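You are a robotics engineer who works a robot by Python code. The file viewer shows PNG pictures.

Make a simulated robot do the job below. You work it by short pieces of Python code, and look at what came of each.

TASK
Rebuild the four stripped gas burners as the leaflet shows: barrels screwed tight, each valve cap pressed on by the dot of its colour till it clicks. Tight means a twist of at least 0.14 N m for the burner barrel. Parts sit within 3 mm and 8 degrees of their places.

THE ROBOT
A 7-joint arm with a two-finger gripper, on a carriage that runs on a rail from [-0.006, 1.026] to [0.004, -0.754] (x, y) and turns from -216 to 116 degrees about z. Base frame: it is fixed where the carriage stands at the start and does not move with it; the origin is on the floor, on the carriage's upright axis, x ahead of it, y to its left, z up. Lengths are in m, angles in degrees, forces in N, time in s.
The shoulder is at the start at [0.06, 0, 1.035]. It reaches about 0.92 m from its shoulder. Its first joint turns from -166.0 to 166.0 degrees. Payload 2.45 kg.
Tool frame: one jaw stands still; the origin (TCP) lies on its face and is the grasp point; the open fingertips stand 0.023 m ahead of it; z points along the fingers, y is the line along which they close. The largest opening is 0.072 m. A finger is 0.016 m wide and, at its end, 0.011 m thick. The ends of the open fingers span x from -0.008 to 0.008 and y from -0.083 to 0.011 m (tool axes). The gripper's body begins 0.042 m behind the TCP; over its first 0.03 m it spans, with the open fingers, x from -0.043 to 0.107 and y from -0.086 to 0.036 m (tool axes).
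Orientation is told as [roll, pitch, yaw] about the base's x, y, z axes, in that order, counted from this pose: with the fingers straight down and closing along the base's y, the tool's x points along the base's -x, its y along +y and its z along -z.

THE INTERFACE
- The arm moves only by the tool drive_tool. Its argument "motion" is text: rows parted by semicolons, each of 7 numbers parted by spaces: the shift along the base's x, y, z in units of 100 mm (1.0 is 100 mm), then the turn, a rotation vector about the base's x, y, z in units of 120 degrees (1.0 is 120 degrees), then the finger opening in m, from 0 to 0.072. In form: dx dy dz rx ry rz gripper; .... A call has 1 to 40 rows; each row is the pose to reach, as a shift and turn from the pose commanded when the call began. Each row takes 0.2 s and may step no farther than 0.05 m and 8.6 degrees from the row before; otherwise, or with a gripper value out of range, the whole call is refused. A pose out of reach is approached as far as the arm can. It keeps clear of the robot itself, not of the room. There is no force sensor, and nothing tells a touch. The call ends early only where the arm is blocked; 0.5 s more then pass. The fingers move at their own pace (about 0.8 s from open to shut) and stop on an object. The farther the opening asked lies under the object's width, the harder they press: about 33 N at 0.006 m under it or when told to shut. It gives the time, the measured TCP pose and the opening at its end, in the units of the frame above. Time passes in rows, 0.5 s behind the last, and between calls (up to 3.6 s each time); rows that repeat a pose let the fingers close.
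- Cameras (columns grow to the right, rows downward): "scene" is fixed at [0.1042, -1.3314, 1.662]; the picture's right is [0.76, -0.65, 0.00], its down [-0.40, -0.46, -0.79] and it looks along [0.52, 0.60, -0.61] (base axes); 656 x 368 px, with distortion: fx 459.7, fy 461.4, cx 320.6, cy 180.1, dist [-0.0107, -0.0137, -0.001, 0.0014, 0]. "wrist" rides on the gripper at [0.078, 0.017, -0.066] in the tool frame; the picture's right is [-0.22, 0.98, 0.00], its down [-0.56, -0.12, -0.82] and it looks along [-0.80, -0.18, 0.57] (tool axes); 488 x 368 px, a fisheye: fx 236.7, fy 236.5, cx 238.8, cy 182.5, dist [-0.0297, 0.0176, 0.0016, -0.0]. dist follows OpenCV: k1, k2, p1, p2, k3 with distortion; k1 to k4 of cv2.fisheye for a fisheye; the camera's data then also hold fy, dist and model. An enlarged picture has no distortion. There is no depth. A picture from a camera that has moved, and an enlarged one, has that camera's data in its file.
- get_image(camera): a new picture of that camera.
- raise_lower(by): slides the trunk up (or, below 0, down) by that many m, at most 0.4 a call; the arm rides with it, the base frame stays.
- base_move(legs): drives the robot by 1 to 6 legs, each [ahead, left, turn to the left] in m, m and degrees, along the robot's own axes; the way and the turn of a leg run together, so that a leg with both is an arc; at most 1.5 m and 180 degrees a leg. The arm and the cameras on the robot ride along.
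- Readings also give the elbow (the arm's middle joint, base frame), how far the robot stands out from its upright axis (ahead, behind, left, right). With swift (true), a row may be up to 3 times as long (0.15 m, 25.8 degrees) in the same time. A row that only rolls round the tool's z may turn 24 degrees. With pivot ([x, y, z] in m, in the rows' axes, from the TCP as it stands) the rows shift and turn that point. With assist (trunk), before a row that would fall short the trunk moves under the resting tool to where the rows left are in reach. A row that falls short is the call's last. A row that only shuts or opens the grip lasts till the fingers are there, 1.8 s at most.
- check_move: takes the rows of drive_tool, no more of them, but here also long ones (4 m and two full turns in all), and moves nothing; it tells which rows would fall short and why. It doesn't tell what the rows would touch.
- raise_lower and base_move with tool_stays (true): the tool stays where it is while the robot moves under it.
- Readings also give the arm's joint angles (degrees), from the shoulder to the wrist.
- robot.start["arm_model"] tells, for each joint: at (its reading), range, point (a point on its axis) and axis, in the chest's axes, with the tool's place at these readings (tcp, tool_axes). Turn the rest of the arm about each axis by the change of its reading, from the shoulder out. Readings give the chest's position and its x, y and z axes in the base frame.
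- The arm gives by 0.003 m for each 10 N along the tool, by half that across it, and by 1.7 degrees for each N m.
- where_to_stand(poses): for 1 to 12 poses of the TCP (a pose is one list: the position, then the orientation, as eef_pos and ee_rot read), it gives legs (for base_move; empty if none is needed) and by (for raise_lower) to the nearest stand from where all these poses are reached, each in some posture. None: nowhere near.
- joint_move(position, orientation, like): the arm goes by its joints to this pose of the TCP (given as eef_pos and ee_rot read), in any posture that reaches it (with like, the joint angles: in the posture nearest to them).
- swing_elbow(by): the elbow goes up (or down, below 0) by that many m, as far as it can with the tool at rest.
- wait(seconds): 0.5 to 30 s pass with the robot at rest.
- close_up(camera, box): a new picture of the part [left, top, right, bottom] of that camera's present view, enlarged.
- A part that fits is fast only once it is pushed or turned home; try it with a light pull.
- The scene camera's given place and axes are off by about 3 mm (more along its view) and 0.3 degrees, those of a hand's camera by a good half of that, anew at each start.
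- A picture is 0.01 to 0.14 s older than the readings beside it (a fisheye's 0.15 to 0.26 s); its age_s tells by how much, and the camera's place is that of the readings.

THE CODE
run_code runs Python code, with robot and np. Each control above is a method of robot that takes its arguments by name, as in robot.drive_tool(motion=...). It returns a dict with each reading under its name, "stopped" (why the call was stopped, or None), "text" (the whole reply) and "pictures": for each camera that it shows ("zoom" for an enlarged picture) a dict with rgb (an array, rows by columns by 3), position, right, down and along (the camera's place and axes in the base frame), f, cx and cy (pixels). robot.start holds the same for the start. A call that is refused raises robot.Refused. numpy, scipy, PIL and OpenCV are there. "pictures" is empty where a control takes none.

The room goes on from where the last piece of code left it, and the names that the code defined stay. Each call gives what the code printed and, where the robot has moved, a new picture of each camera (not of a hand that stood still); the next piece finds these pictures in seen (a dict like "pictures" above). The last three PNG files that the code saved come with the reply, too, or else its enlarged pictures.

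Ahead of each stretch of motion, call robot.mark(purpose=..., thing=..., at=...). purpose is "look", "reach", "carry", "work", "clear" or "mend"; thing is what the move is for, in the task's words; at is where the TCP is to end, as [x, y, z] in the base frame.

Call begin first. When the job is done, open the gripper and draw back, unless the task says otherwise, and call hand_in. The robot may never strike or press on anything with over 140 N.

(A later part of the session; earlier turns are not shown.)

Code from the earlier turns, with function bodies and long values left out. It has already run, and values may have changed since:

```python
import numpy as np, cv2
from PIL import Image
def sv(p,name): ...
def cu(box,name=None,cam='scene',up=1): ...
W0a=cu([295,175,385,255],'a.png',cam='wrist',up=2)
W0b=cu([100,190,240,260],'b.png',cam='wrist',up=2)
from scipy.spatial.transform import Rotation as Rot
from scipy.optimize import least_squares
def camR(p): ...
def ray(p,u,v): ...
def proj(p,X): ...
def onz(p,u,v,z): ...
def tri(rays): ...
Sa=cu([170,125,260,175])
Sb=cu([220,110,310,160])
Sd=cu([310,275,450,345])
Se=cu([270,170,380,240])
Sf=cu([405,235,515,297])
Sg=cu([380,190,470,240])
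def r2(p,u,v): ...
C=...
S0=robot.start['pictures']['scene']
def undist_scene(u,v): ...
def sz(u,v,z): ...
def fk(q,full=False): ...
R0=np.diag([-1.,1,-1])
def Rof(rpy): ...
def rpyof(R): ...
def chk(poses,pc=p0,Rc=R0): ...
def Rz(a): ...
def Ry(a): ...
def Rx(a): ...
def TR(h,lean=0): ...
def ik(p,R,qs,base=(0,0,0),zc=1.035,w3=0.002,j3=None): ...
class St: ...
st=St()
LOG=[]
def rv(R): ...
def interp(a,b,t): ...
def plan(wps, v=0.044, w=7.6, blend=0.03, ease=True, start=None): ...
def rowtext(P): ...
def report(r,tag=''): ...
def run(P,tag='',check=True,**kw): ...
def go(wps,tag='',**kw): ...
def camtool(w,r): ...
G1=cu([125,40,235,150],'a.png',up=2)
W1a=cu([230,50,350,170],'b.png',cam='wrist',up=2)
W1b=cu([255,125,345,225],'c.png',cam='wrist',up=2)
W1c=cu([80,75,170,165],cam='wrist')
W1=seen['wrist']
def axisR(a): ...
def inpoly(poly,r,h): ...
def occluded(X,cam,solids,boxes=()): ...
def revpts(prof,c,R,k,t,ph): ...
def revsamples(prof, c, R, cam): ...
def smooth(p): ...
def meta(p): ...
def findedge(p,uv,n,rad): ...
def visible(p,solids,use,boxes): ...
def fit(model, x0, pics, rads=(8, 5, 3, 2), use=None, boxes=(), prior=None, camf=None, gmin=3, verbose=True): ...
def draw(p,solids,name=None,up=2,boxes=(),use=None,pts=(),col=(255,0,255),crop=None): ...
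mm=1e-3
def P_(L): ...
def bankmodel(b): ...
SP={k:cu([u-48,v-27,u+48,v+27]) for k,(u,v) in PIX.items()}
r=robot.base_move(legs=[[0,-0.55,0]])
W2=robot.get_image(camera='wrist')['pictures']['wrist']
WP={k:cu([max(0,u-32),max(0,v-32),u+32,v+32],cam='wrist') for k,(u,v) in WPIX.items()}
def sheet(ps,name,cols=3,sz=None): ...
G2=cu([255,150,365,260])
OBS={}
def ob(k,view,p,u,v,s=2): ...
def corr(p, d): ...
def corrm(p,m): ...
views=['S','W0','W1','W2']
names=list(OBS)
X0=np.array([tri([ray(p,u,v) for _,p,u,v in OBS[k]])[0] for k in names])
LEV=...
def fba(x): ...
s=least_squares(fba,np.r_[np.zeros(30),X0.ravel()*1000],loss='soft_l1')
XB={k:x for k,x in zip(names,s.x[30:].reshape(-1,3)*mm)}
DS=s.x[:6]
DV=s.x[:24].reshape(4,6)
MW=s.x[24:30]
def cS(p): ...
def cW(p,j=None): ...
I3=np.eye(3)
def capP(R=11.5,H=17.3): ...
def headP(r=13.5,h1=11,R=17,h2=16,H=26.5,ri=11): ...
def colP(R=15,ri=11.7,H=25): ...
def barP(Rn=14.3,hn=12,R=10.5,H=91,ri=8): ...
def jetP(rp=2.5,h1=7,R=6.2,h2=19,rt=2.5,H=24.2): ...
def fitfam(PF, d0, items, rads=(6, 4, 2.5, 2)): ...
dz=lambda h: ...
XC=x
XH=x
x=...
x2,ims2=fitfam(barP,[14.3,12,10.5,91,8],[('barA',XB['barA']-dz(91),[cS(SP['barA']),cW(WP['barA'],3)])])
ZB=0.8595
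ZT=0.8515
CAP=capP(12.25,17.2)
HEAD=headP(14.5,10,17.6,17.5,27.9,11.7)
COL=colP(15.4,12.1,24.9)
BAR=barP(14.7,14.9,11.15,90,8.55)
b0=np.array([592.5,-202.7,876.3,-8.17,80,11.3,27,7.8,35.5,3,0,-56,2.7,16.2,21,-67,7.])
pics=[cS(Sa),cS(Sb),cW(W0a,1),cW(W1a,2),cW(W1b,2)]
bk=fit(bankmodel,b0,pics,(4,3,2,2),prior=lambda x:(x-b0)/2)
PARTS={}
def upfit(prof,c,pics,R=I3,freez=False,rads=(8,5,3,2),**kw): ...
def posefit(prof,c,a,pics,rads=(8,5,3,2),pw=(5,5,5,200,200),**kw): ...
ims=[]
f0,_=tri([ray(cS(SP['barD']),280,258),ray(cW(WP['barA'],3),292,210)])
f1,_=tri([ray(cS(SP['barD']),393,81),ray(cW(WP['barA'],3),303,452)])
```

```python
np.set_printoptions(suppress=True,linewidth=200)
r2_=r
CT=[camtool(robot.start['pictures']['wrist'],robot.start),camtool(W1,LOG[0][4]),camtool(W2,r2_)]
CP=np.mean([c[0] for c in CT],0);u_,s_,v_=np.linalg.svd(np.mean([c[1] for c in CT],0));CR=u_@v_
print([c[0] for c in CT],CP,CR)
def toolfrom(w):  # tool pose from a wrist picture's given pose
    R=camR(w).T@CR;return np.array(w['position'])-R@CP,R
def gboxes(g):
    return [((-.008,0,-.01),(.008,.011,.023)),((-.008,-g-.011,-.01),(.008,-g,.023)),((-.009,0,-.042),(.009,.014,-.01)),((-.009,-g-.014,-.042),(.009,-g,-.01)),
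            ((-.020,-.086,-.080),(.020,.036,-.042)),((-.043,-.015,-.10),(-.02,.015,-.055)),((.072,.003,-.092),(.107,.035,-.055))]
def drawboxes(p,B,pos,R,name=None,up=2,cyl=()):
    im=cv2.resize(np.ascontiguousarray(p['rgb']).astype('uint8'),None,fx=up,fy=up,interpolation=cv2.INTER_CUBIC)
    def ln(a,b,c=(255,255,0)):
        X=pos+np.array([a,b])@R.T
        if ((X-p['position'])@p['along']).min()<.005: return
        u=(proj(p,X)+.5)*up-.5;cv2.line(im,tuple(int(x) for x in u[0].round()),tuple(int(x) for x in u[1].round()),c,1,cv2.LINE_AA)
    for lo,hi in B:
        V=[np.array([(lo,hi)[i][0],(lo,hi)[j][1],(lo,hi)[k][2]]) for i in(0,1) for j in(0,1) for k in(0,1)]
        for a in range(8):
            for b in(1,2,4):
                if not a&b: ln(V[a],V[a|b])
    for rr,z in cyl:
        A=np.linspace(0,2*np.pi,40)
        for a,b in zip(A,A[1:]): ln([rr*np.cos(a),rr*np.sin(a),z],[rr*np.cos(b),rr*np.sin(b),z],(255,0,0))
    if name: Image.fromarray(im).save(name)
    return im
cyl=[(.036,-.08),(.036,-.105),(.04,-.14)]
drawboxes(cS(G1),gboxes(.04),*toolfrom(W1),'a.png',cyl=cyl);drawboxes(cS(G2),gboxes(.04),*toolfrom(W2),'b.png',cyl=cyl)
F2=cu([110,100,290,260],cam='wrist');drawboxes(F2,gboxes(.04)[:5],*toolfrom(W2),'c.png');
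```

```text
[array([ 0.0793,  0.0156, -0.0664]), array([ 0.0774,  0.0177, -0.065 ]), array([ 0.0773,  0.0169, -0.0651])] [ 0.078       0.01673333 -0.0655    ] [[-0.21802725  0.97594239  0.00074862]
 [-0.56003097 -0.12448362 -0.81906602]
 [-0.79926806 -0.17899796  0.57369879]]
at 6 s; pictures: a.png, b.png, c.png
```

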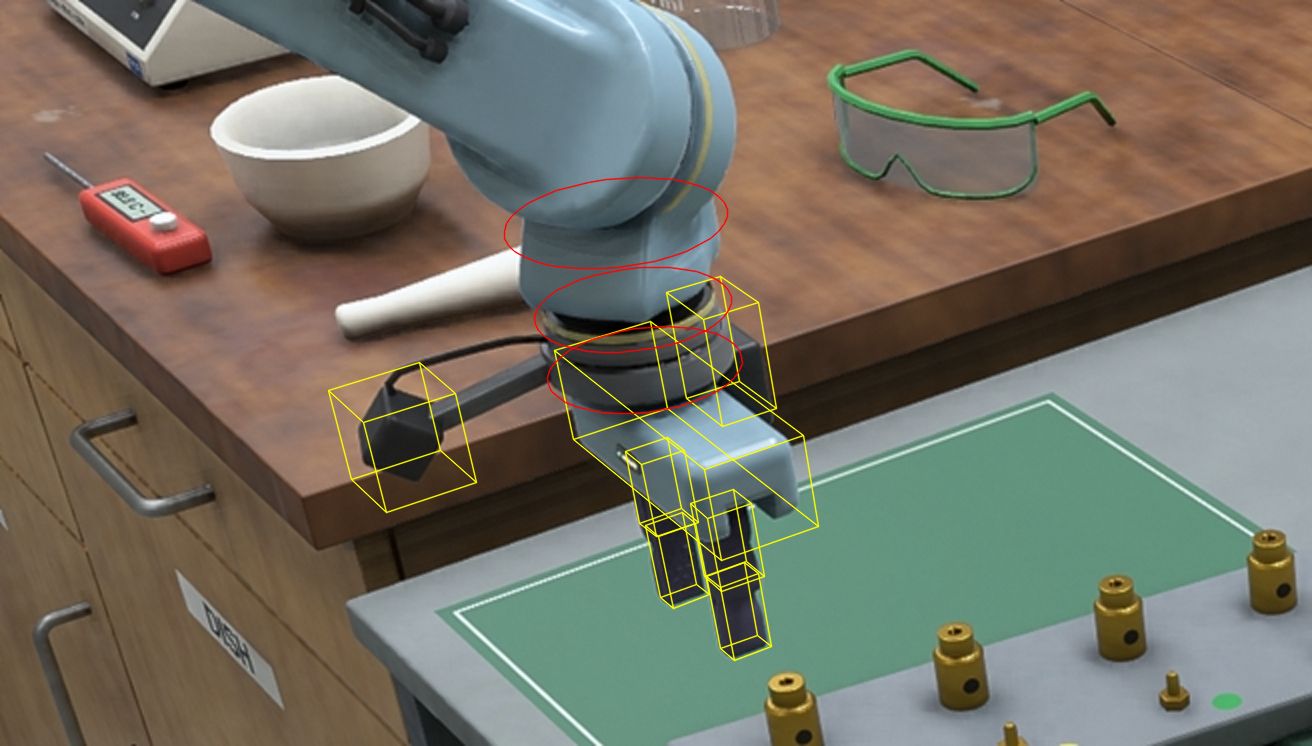

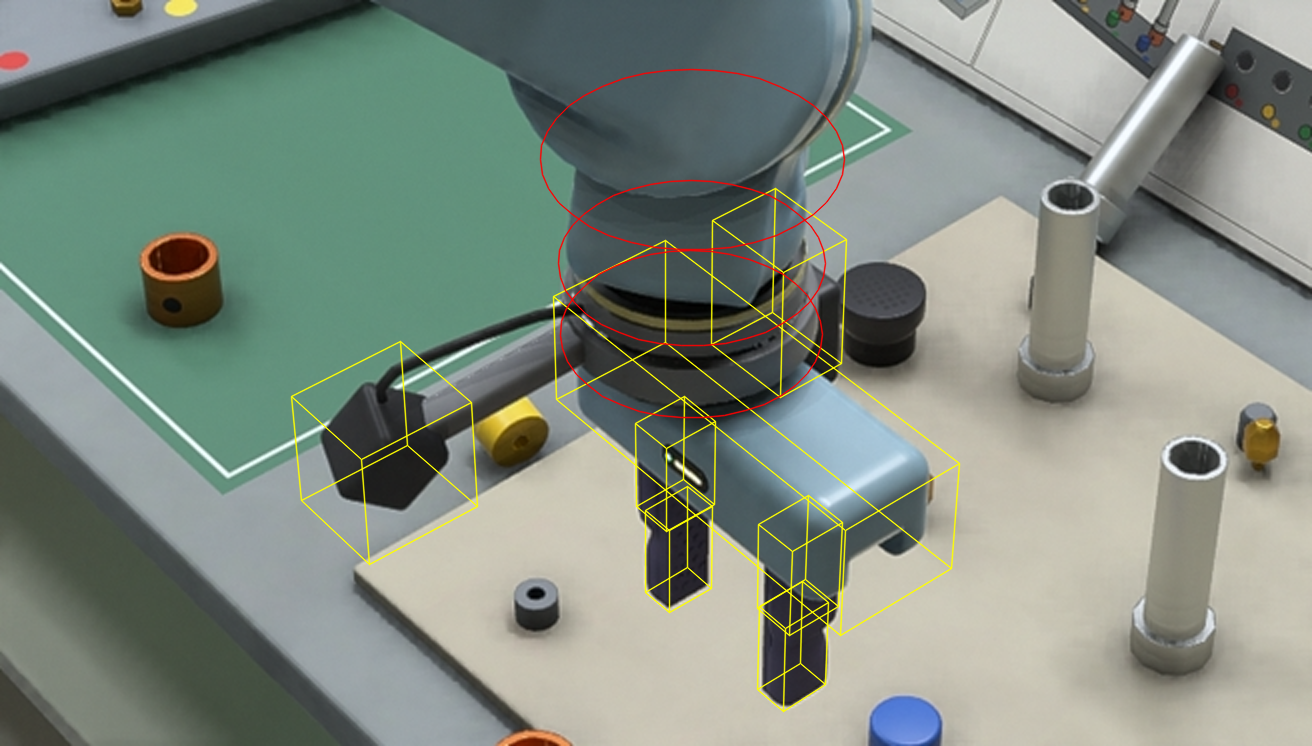

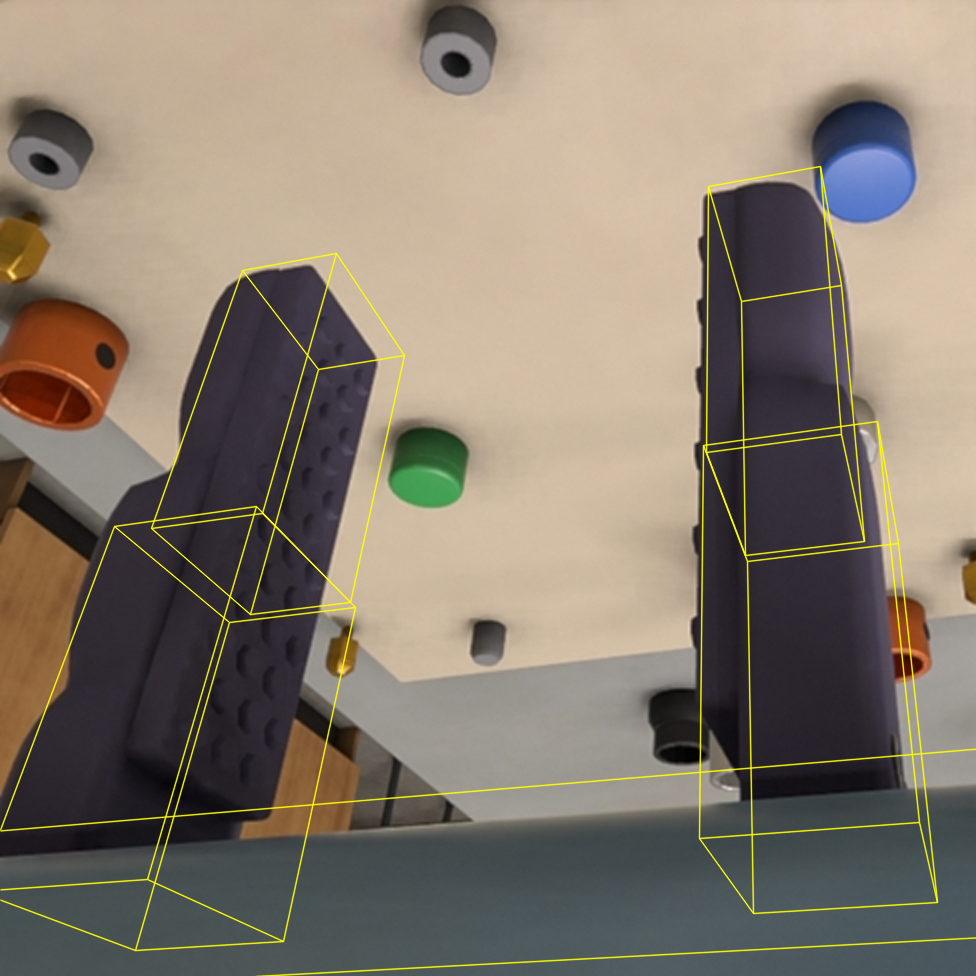

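```python
def est(r,w):
    pc,Rc=toolfrom(w);p=(pc*2+np.array(r['eef_pos']))/3
    R=Rot.from_matrix([Rc,Rc,Rof(r['ee_rot'])]).mean().as_matrix();return p,R
st.p,st.R=est(r2_,W2);print(st.p,rpyof(st.R))
def tcpfor(c,R,half,d):  # TCP so that point c lies at tool (0,-half,d)
    return np.array(c)-R@np.array([0,-half,d])
c=PARTS['red'][1]
pg=tcpfor(c+dz(3.5),R0,0.01225+0.0035,0.023)
robot.mark(purpose='reach',thing='red valve cap',at=pg.tolist())
r=go([(pg+dz(40),R0,0.04),(pg,R0,0.04,0.022)],'red pre')
def wz(X,half=45,w=None):
    # enlarged wrist picture around world point X
    w=w or robot.get_image(camera='wrist')['pictures']['wrist']
    c=camR(w)@(np.array(X)-w['position']);rr=np.hypot(c[0],c[1]);th=np.arctan2(rr,c[2]);k=w['dist'];td=th*(1+k[0]*th**2+k[1]*th**4+k[2]*th**6)
    u=w['cx']+w['f']*td*c[0]/rr;v=w['cy']+w['fy']*td*c[1]/rr
    u=np.clip(u,half,487-half);v=np.clip(v,half,367-half)
    p=cu([int(u-half),int(v-half),int(u+half),int(v+half)],cam='wrist');smooth(p);return p
def sz_(X,hw=40):
    u,v=proj(corr(S0,DS),X);p=cu([int(u-hw),int(v-hw*.5625),int(u+hw),int(v+hw*.5625)]);return cS(p)
Wp=wz(c+dz(8),70);Sp=sz_(c+dz(15))
print(est(r,Wp)[0]-st.p)
draw(cW(Wp),[PARTS['red']],'a.png');drawboxes(Sp,gboxes(.04)[:2],st.p,st.R,'b.png');
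```

```text
[ 0.53062237 -0.8202064   1.03027395] [ 0.07807248  0.10049499 -0.45765326]
red pre t 8.1 stop None pos [ 0.5524 -0.8147  0.8859] meas-cmd mm [ 0.2 -1.5 -0. ] deg [ 0.1  0.2 -0. ] gap 0.0409 q [21.9, 46.3, -9.5, 93.7, -2.1, 47.8, -49.3] base [0.0033, -0.5455, -0.8] chest z 1.0361
[-0.0004939  -0.00204599  0.00022352]
at 8 s; pictures: scene, wrist, a.png, b.png
```

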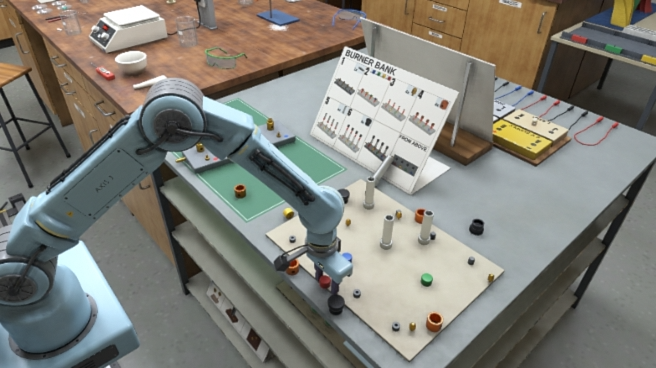

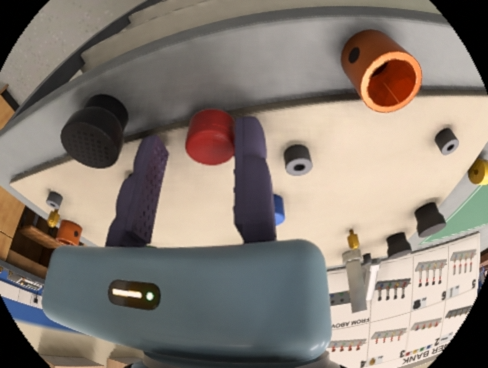

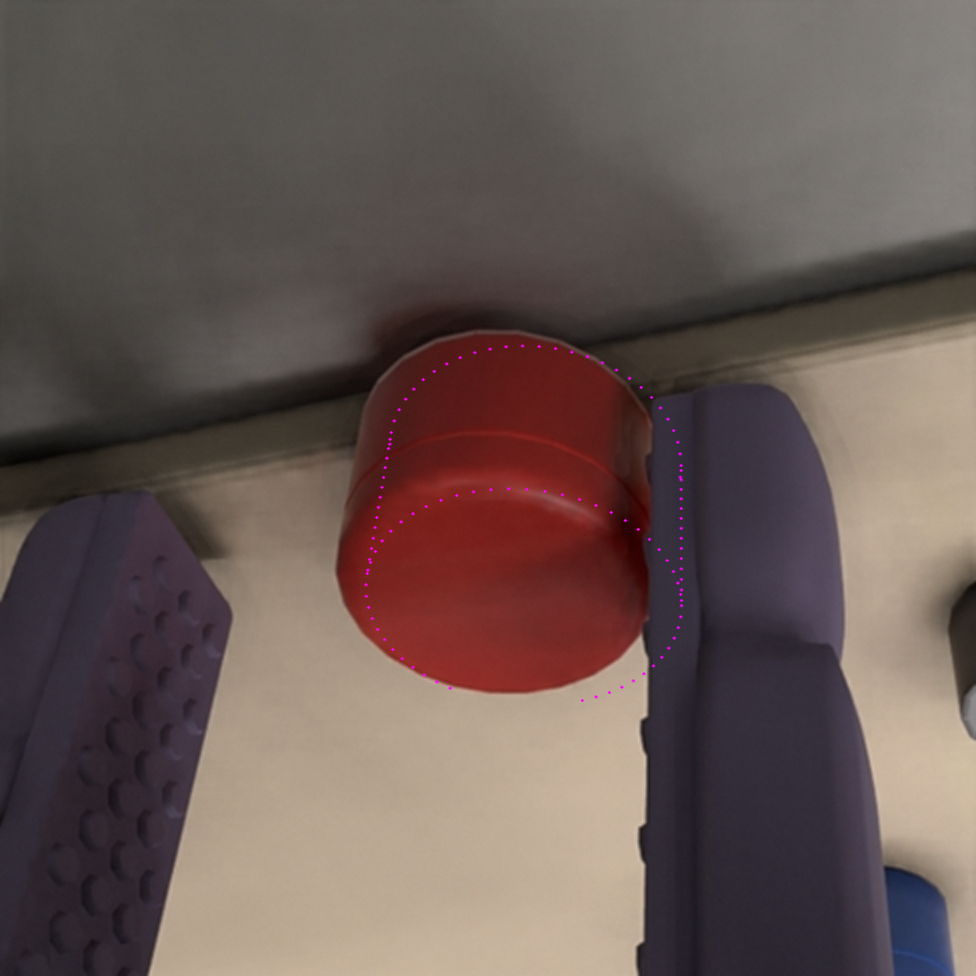

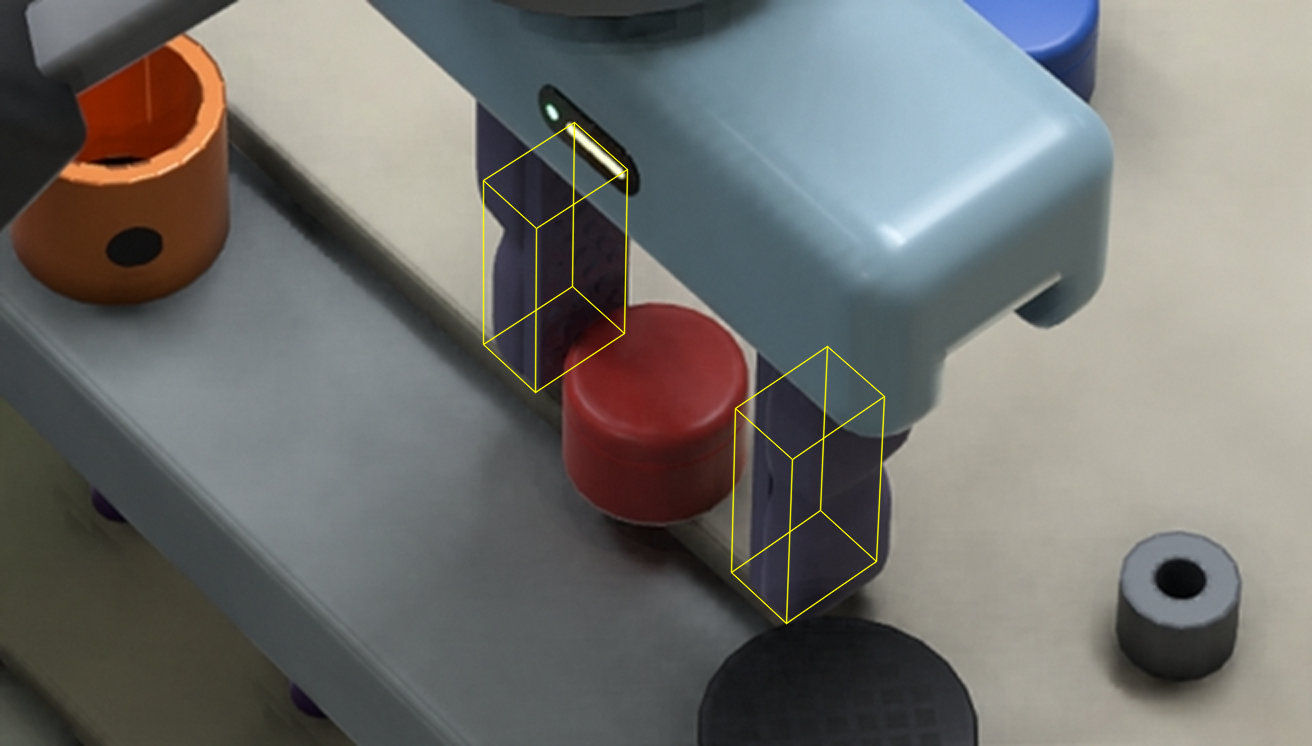

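```python
def intool(p):
    q=dict(p);q['position']=CP.copy();q['right'],q['down'],q['along']=CR;return q
def inworld(p,pos=None,R=None):
    pos=st.p if pos is None else pos;R=st.R if R is None else R
    q=dict(p);q['position']=pos+R@CP;q['right'],q['down'],q['along']=CR@R.T;return q
def fboxes(g,pos=np.zeros(3),R=I3):
    return [(pos,R,np.array(lo),np.array(hi)) for lo,hi in [((-.0095,-.0012,-.045),(.0095,.0135,.0235)),((-.0095,-g-.0175,-.045),(.0095,-g-.0015,.0235)),((-.021,-.086,-.085),(.021,.036,-.041))]]
q=inworld(Wp);B=fboxes(.04,st.p,st.R)
cf=upfit(CAP,c,[q],freez=True,boxes=B,rads=(10,6,3,2));print(cf,(cf-c)*1000,st.R.T@(cf-st.p))
cf2=upfit(CAP,c,[q],freez=False,boxes=B,rads=(10,6,3,2));print(cf2,(cf2-c)*1000)
draw(q,[(CAP,cf,I3)],'a.png',boxes=B)
Fz=cu([185,105,275,195],cam='wrist');drawboxes(intool(Fz),gboxes(.04)[:2],np.zeros(3),I3,'b.png');
```

```text
fit n 82 med px 0.25
[ 0.55148734 -0.82787046  0.85824145] [-0.67831355  1.08118367 -1.20164571] [ 0.00067831 -0.01466882  0.02770165]
fit n 77 med px 0.34
[ 0.55068089 -0.82743692  0.85944278] [-1.48476684  1.51472632 -0.00031587]
at 8 s; pictures: a.png, b.png
```

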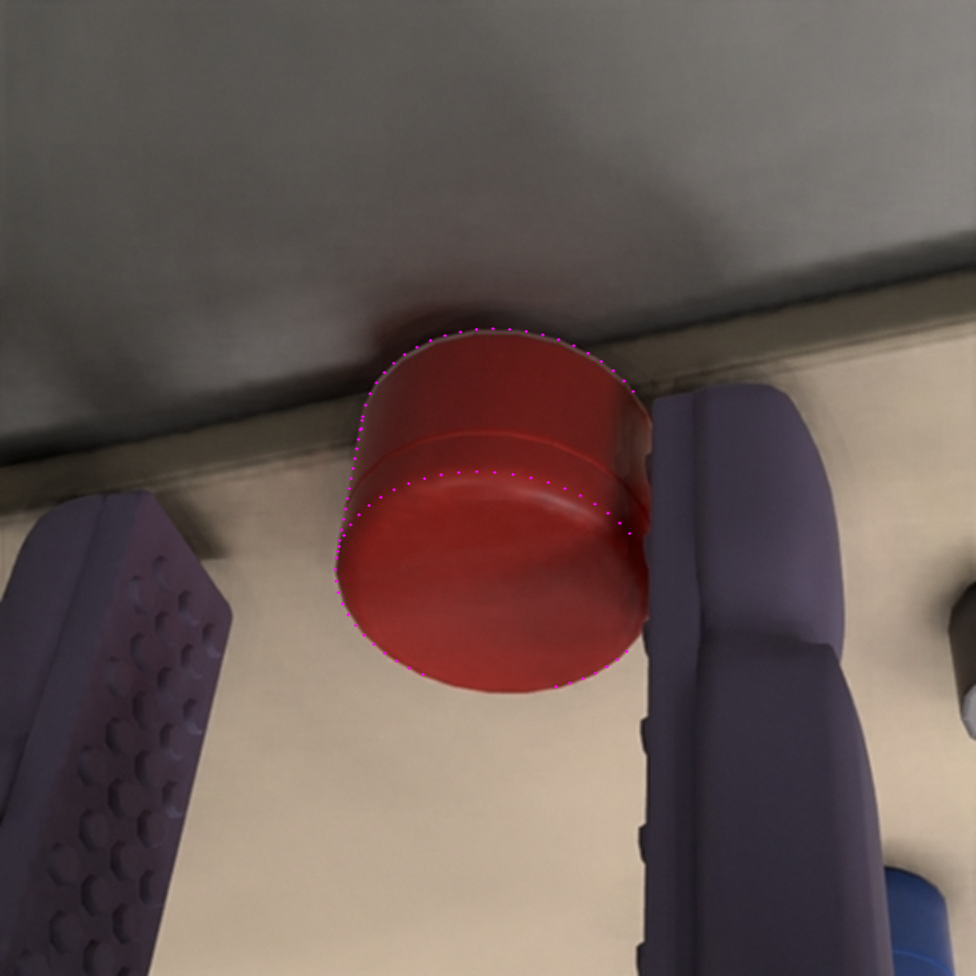

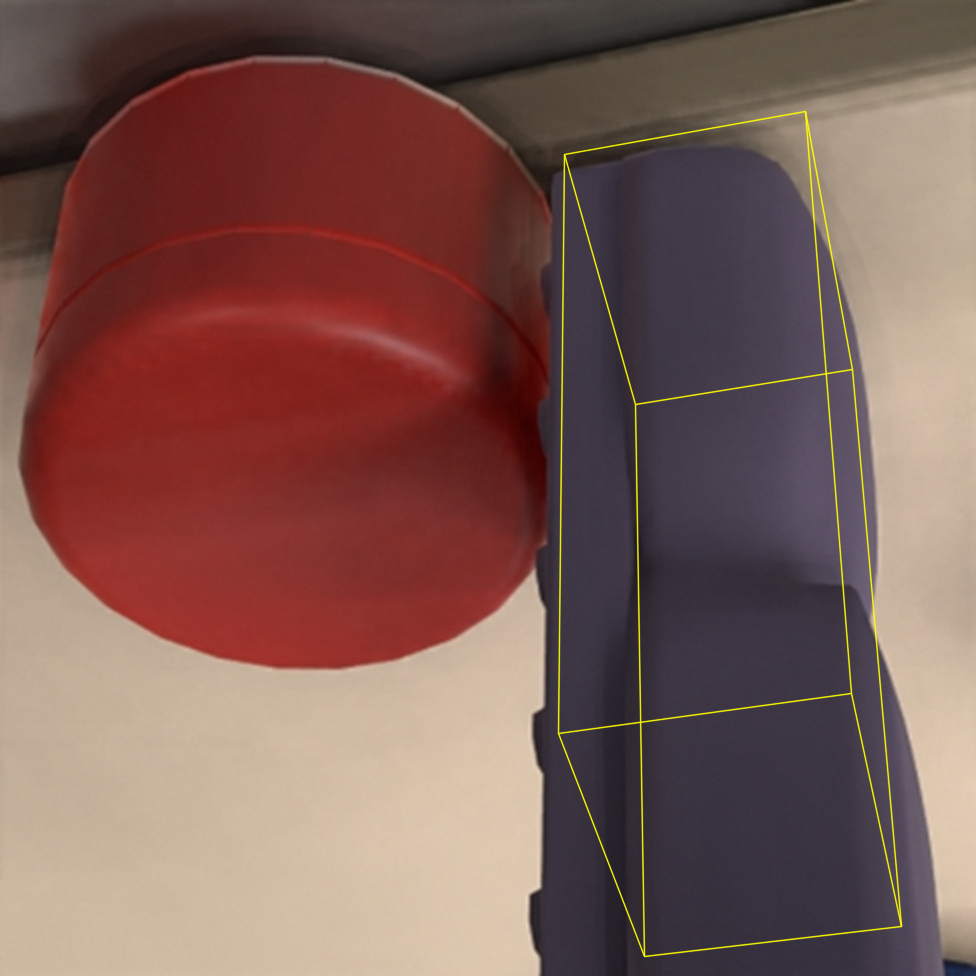

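```python
BK=bk.copy()
def bankpts(b=None):
    S=bankmodel(BK if b is None else b);return [s[1] for s in S[:4]],[s[1] for s in S[4:8]]
POST,STEM=bankpts()
def grip_rows(dp,g1,g2):
    p=st.p+np.array(dp);return [(p,st.R,g1),(p,st.R,g2)]
P=grip_rows([-0.0007,-0.0012,0],0.03,0.017)
robot.mark(purpose='reach',thing='red valve cap',at=P[-1][0].tolist())
run(P,'red close')
hc=np.array([0,-0.0128,0.0275])
ph=STEM[0]+dz(16.4+7)-R0@hc
robot.mark(purpose='carry',thing='red valve cap',at=(ph-dz(17)).tolist())
r=go([(st.p+dz(70),R0,None),(ph+dz(35),R0,None),(ph,R0,None,0.02)],'red hover',blend=0.04)
Wp=wz(STEM[0]+dz(25),75);Sp=sz_(STEM[0]+dz(25),36)
draw(inworld(Wp),bankmodel(BK)+[(CAP,st.p+st.R@hc,I3)],'a.png');draw(Sp,bankmodel(BK)+[(CAP,st.p+st.R@hc,I3)],'b.png');
```

```text
red close t 8.7 stop None pos [ 0.5518 -0.8148  0.8869] meas-cmd mm [ 0.3 -0.4  1. ] deg [ 0.1  0.2 -0. ] gap 0.0236 q [22.1, 46.2, -9.5, 93.8, -2.1, 47.8, -49.5] base [0.0033, -0.5455, -0.8] chest z 1.0361
red hover t 12.8 stop None pos [ 0.5849 -0.2458  0.9269] meas-cmd mm [ 0.4 -0.4 -0.1] deg [ 0.1  0.2 -0. ] gap 0.0232 q [-36.7, 48.2, -10.8, 80.6, -6.0, 61.2, 6.1] base [0.0033, -0.5456, -0.8] chest z 1.0361
at 13 s; pictures: scene, wrist, a.png, b.png
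```

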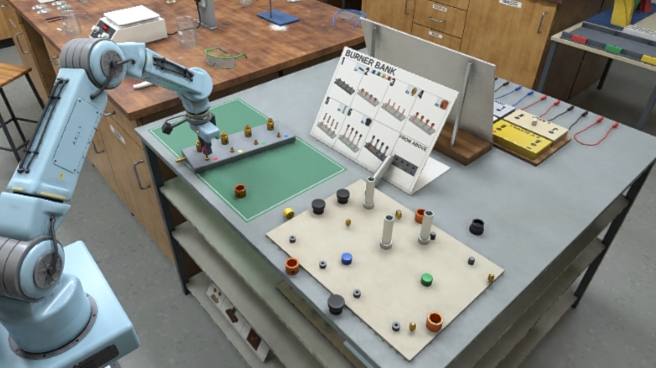

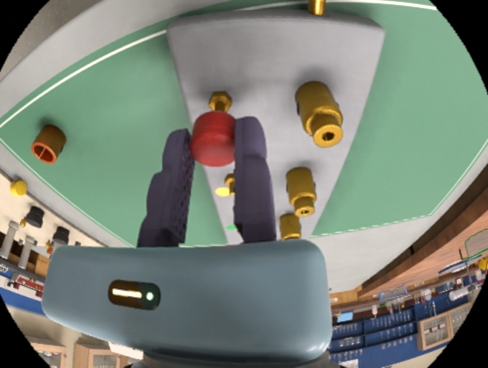

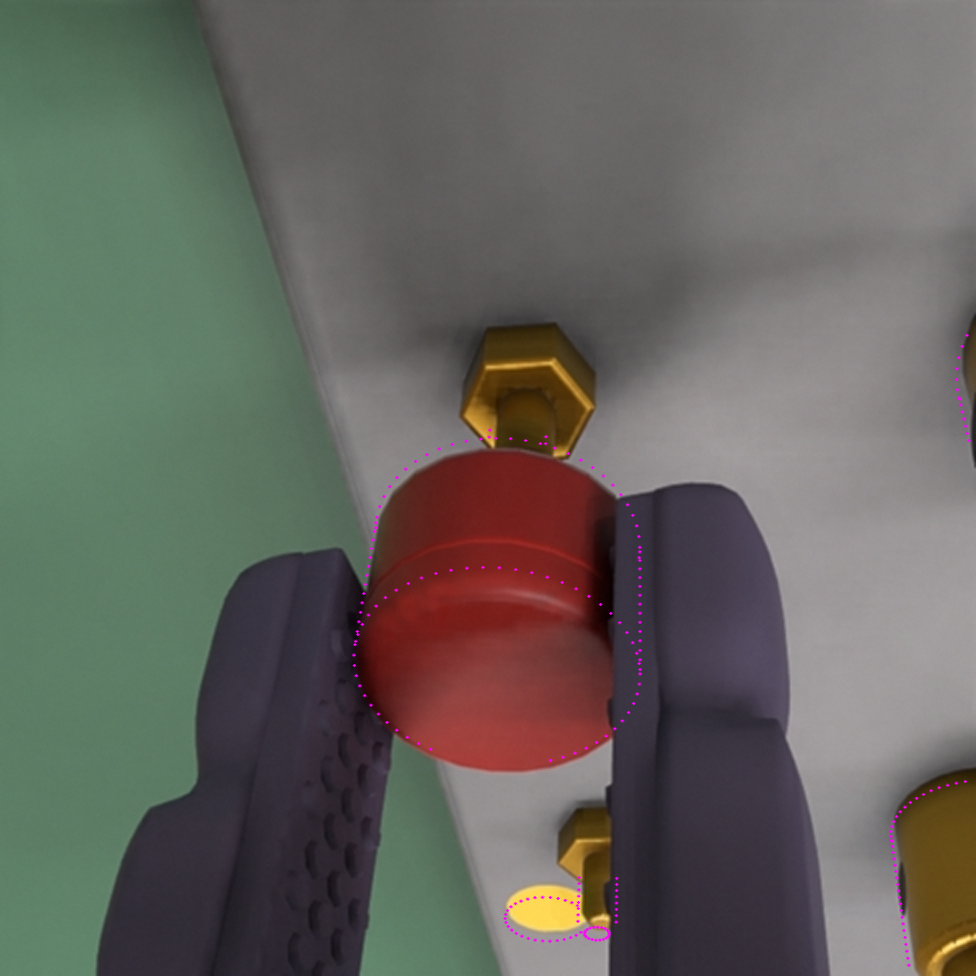

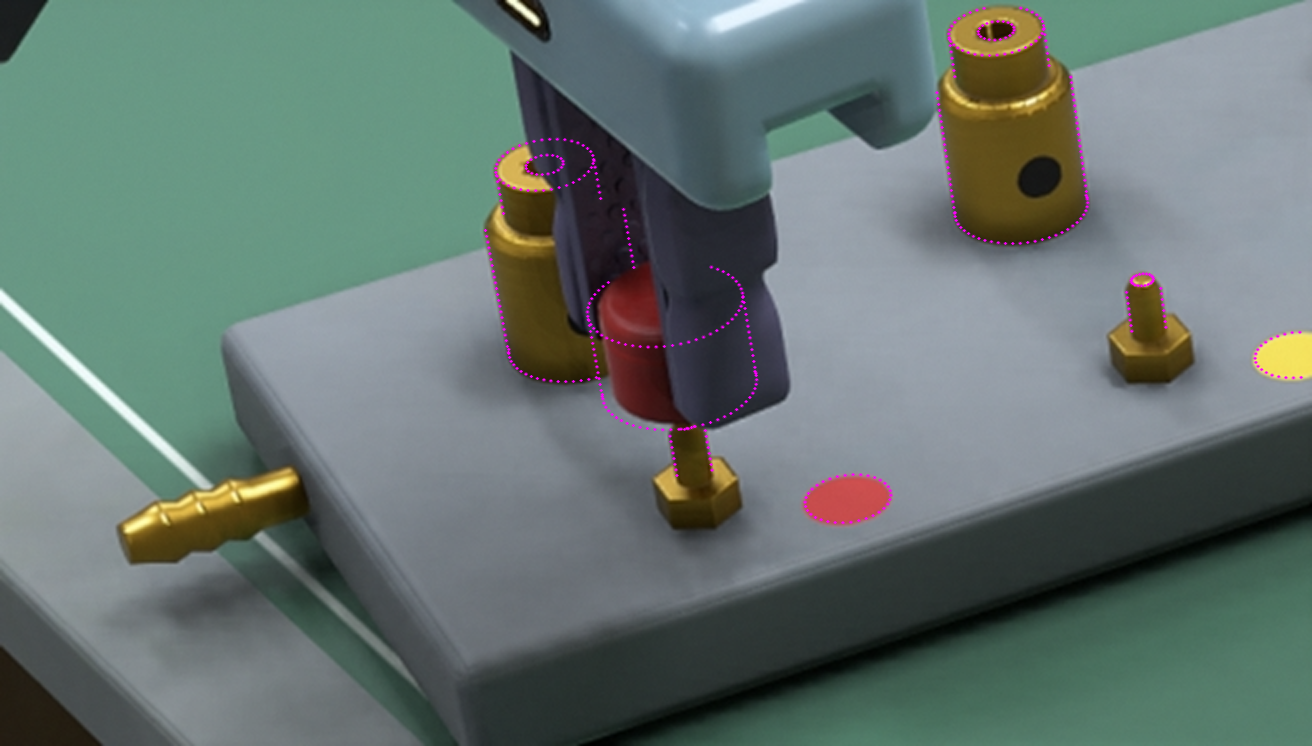

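```python
EXTRA=[]   # parts already on the bank
def gripocc(g,pos,R):
    return fboxes(g,pos,R)+[(pos,R,np.array([.06,0,-.1]),np.array([.107,.036,-.07]))][:0]
def camfix(wp,solids,use=None,rads=(12,8,5,3,2),g=None,x0=None):
    g=st.last['finger_gap'] if g is None else g
    pics=[inworld(p) for p in wp];B=fboxes(g,st.p,st.R)
    x=fit(lambda x:solids,np.zeros(6) if x0 is None else x0,pics,rads,use=use,boxes=B,prior=lambda x:x/np.array([1,1,1,2,2,2.]),camf=lambda x,j,p:corr(p,x))
    return x
def heldfit(prof,c,a,wpics,spics=(),g=None,rads=(12,8,5,3,2),others=(),pw=(2,2,2,15,15)):
    g=st.last['finger_gap'] if g is None else g
    B=fboxes(g,st.p,st.R);R=axisR(a)
    mod=lambda x:[(prof,c+x[:3]*mm,Rot.from_rotvec(R@[x[3]*mm,x[4]*mm,0]).as_matrix()@R)]+list(others)
    x=fit(mod,np.zeros(5),list(wpics)+list(spics),rads,use=[0],boxes=B,prior=lambda x:x/np.array(pw));return mod(x)[0]
w=robot.get_image(camera='wrist')['pictures']['wrist']
Wq=wz(POST[0]+dz(20),55,w);Wr=wz(POST[1]+dz(20),50,w)
hs=(CAP,st.p+st.R@hc,I3);BM=bankmodel(BK)
d=camfix([Wp,Wq,Wr],BM+[hs],use=range(12));print('cam corr',d.round(2))
wp=[corr(inworld(p),d) for p in (Wp,Wq,Wr)]
h1=heldfit(CAP,hs[1]+d[:3]*mm,[0,0,1],wp[:1]);print((h1[1]-STEM[0])*1000,h1[2][:,2])
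h2=heldfit(CAP,h1[1],[0,0,1],wp[:1],[Sp],rads=(6,4,3,2));print((h2[1]-STEM[0])*1000,h2[2][:,2])
B=fboxes(.0232,st.p,st.R)
sheet([draw(p,BM+[h2],boxes=B,up=1) for p in wp],'a.png');draw(Sp,BM+[h2],'b.png',boxes=B);draw(wp[0],BM+[h2],'c.png',boxes=B)
print('in tool',st.R.T@(h2[1]-st.p-d[:3]*mm))
```

```text
fit n 495 med px 0.3
cam corr [ 0.95 -1.03  0.94  1.09 -1.69  0.59]
fit n 67 med px 0.21
[ 2.38507344 -1.2678405  24.14791258] [ 0.00790766 -0.01137341  0.99990405]
fit n 99 med px 0.36
[ 1.81522475 -0.97410932 24.73310035] [ 0.0254849  -0.01898391  0.99949494]
in tool [-0.00086677 -0.01274716  0.02711116]
at 13 s; pictures: a.png, b.png, c.png
```

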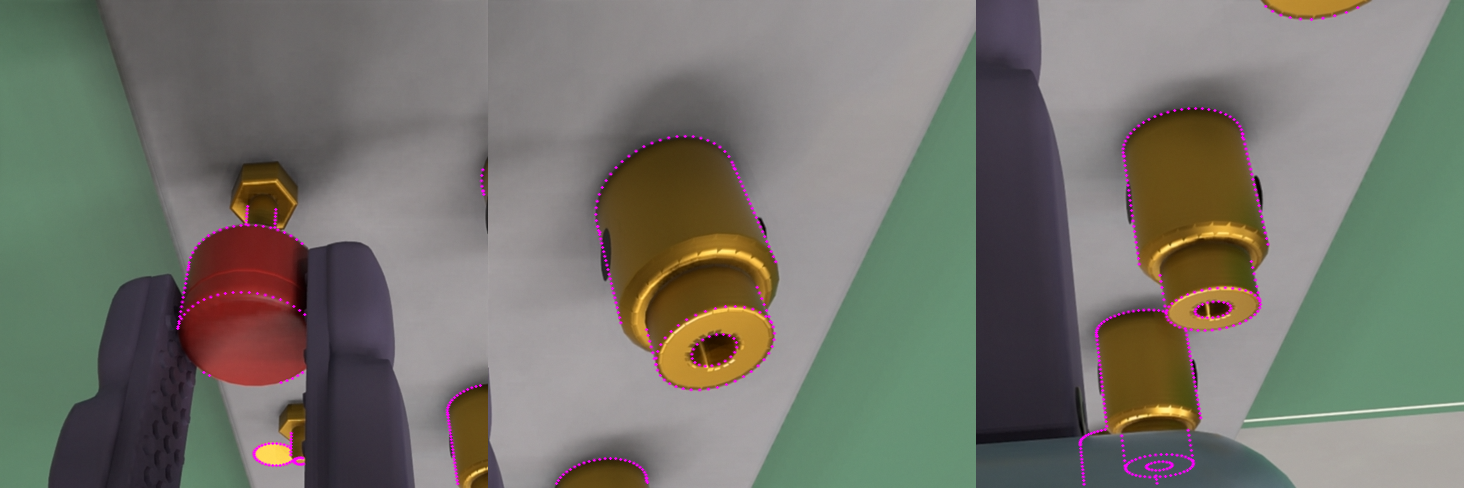

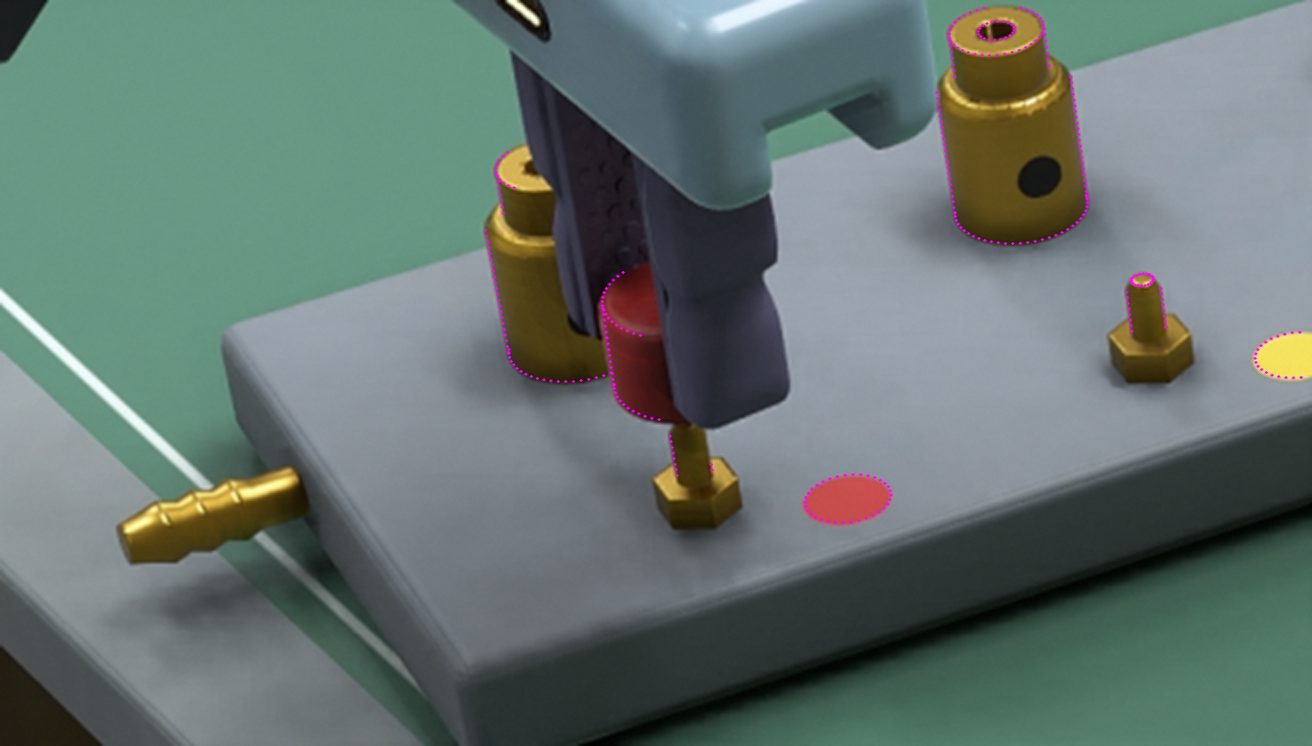

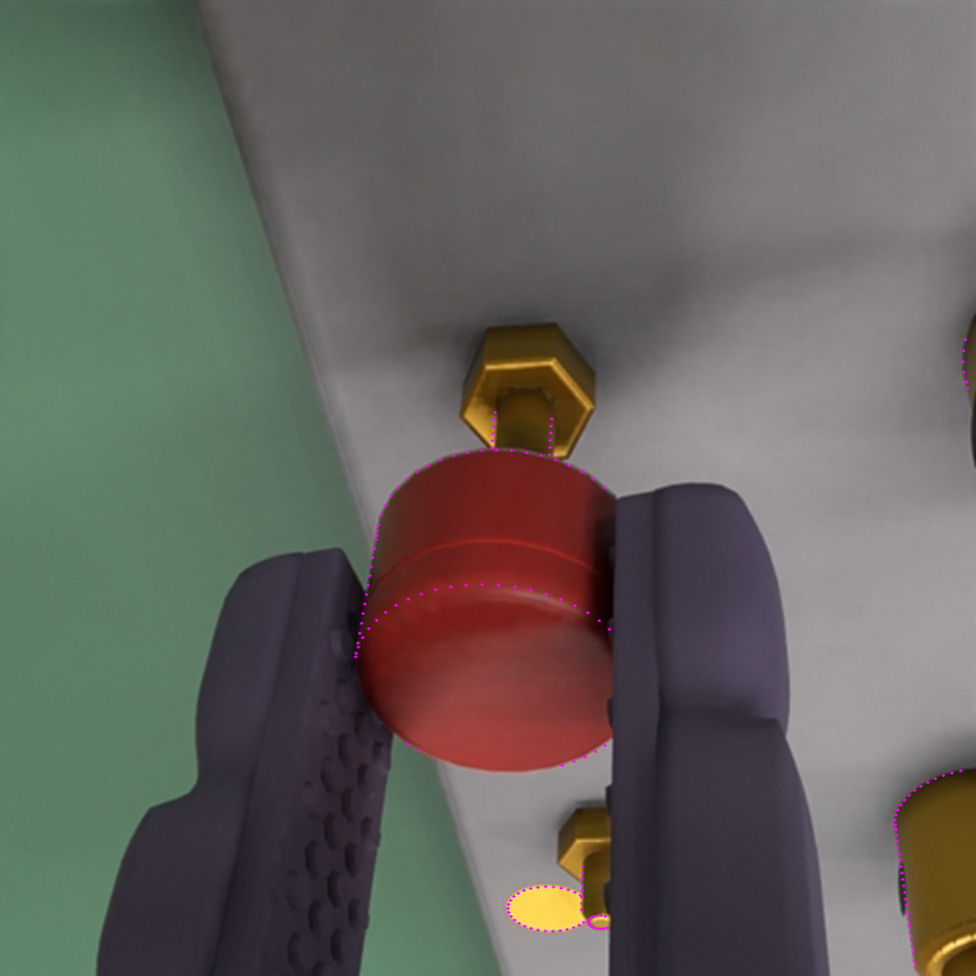

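```python
off=np.array([1.9,-1.0,24.6])*mm
p1=st.p-np.array([off[0],off[1],0.004]);p2=p1.copy();p2[2]=st.p[2]-off[2]+0.005
robot.mark(purpose='work',thing='red valve cap',at=p2.tolist())
hcur=h2[1]-st.p
r=go([(p1,None,None,0.005),(p2,None,None,0.005)],'red on',blend=0.002)
def look(prof,c,a,targets,wh=75,scene=True,solids=None,use=None,name='a.png',pw=(2,2,2,15,15),sw=36):
    w=robot.get_image(camera='wrist')['pictures']['wrist']
    mid=c+np.array(a)*prof[-1][1]*.5
    W=[wz(mid,wh,w)]+[wz(t,55,w) for t in targets];S=sz_(mid,sw)
    solids=solids or bankmodel(BK)+EXTRA
    d=camfix(W,solids+[(prof,c,axisR(a))],use=use if use is not None else range(len(solids)));wp=[corr(inworld(p),d) for p in W]
    h=heldfit(prof,c,a,wp[:1],[S] if scene else [],others=solids,pw=pw)
    B=fboxes(st.last['finger_gap'],st.p+d[:3]*mm,st.R)
    sheet([draw(wp[0],solids+[h],boxes=B,up=2)[::1],draw(S,solids+[h],boxes=B,up=2)[:,200:1112]],name,2)
    sheet([draw(p,solids+[h],boxes=B,up=1) for p in wp[1:]],'z.png') if len(wp)>1 else None
    print('cam corr',d.round(2),'in tool',(st.R.T@(h[1]-st.p-d[:3]*mm)*1000).round(2),'axis',h[2][:,2].round(3))
    st.W,st.S,st.d=wp,S,d
    return h
h=look(CAP,st.p+hcur,[0,0,1],[POST[0]+dz(20),POST[1]+dz(20)]);print((h[1]-STEM[0])*1000)
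```

```text
red on t 14.0 stop None pos [ 0.5839 -0.2433  0.9102] meas-cmd mm [1.3 1.1 2.8] deg [ 0.1  0.1 -0. ] gap 0.0232 q [-36.8, 49.5, -10.6, 81.5, -5.0, 58.5, 7.0] base [0.0033, -0.5455, -0.8] chest z 1.0362
fit n 186 med px 0.39
fit n 102 med px 0.37
cam corr [ 1.24 -0.71  0.28  0.76 -2.14 -0.07] in tool [ -0.05 -12.36  25.83] axis [-0.011 -0.012  1.   ]
[-0.60303417  0.72735415  5.74971276]
at 14 s; pictures: scene, wrist, a.png, z.png
```

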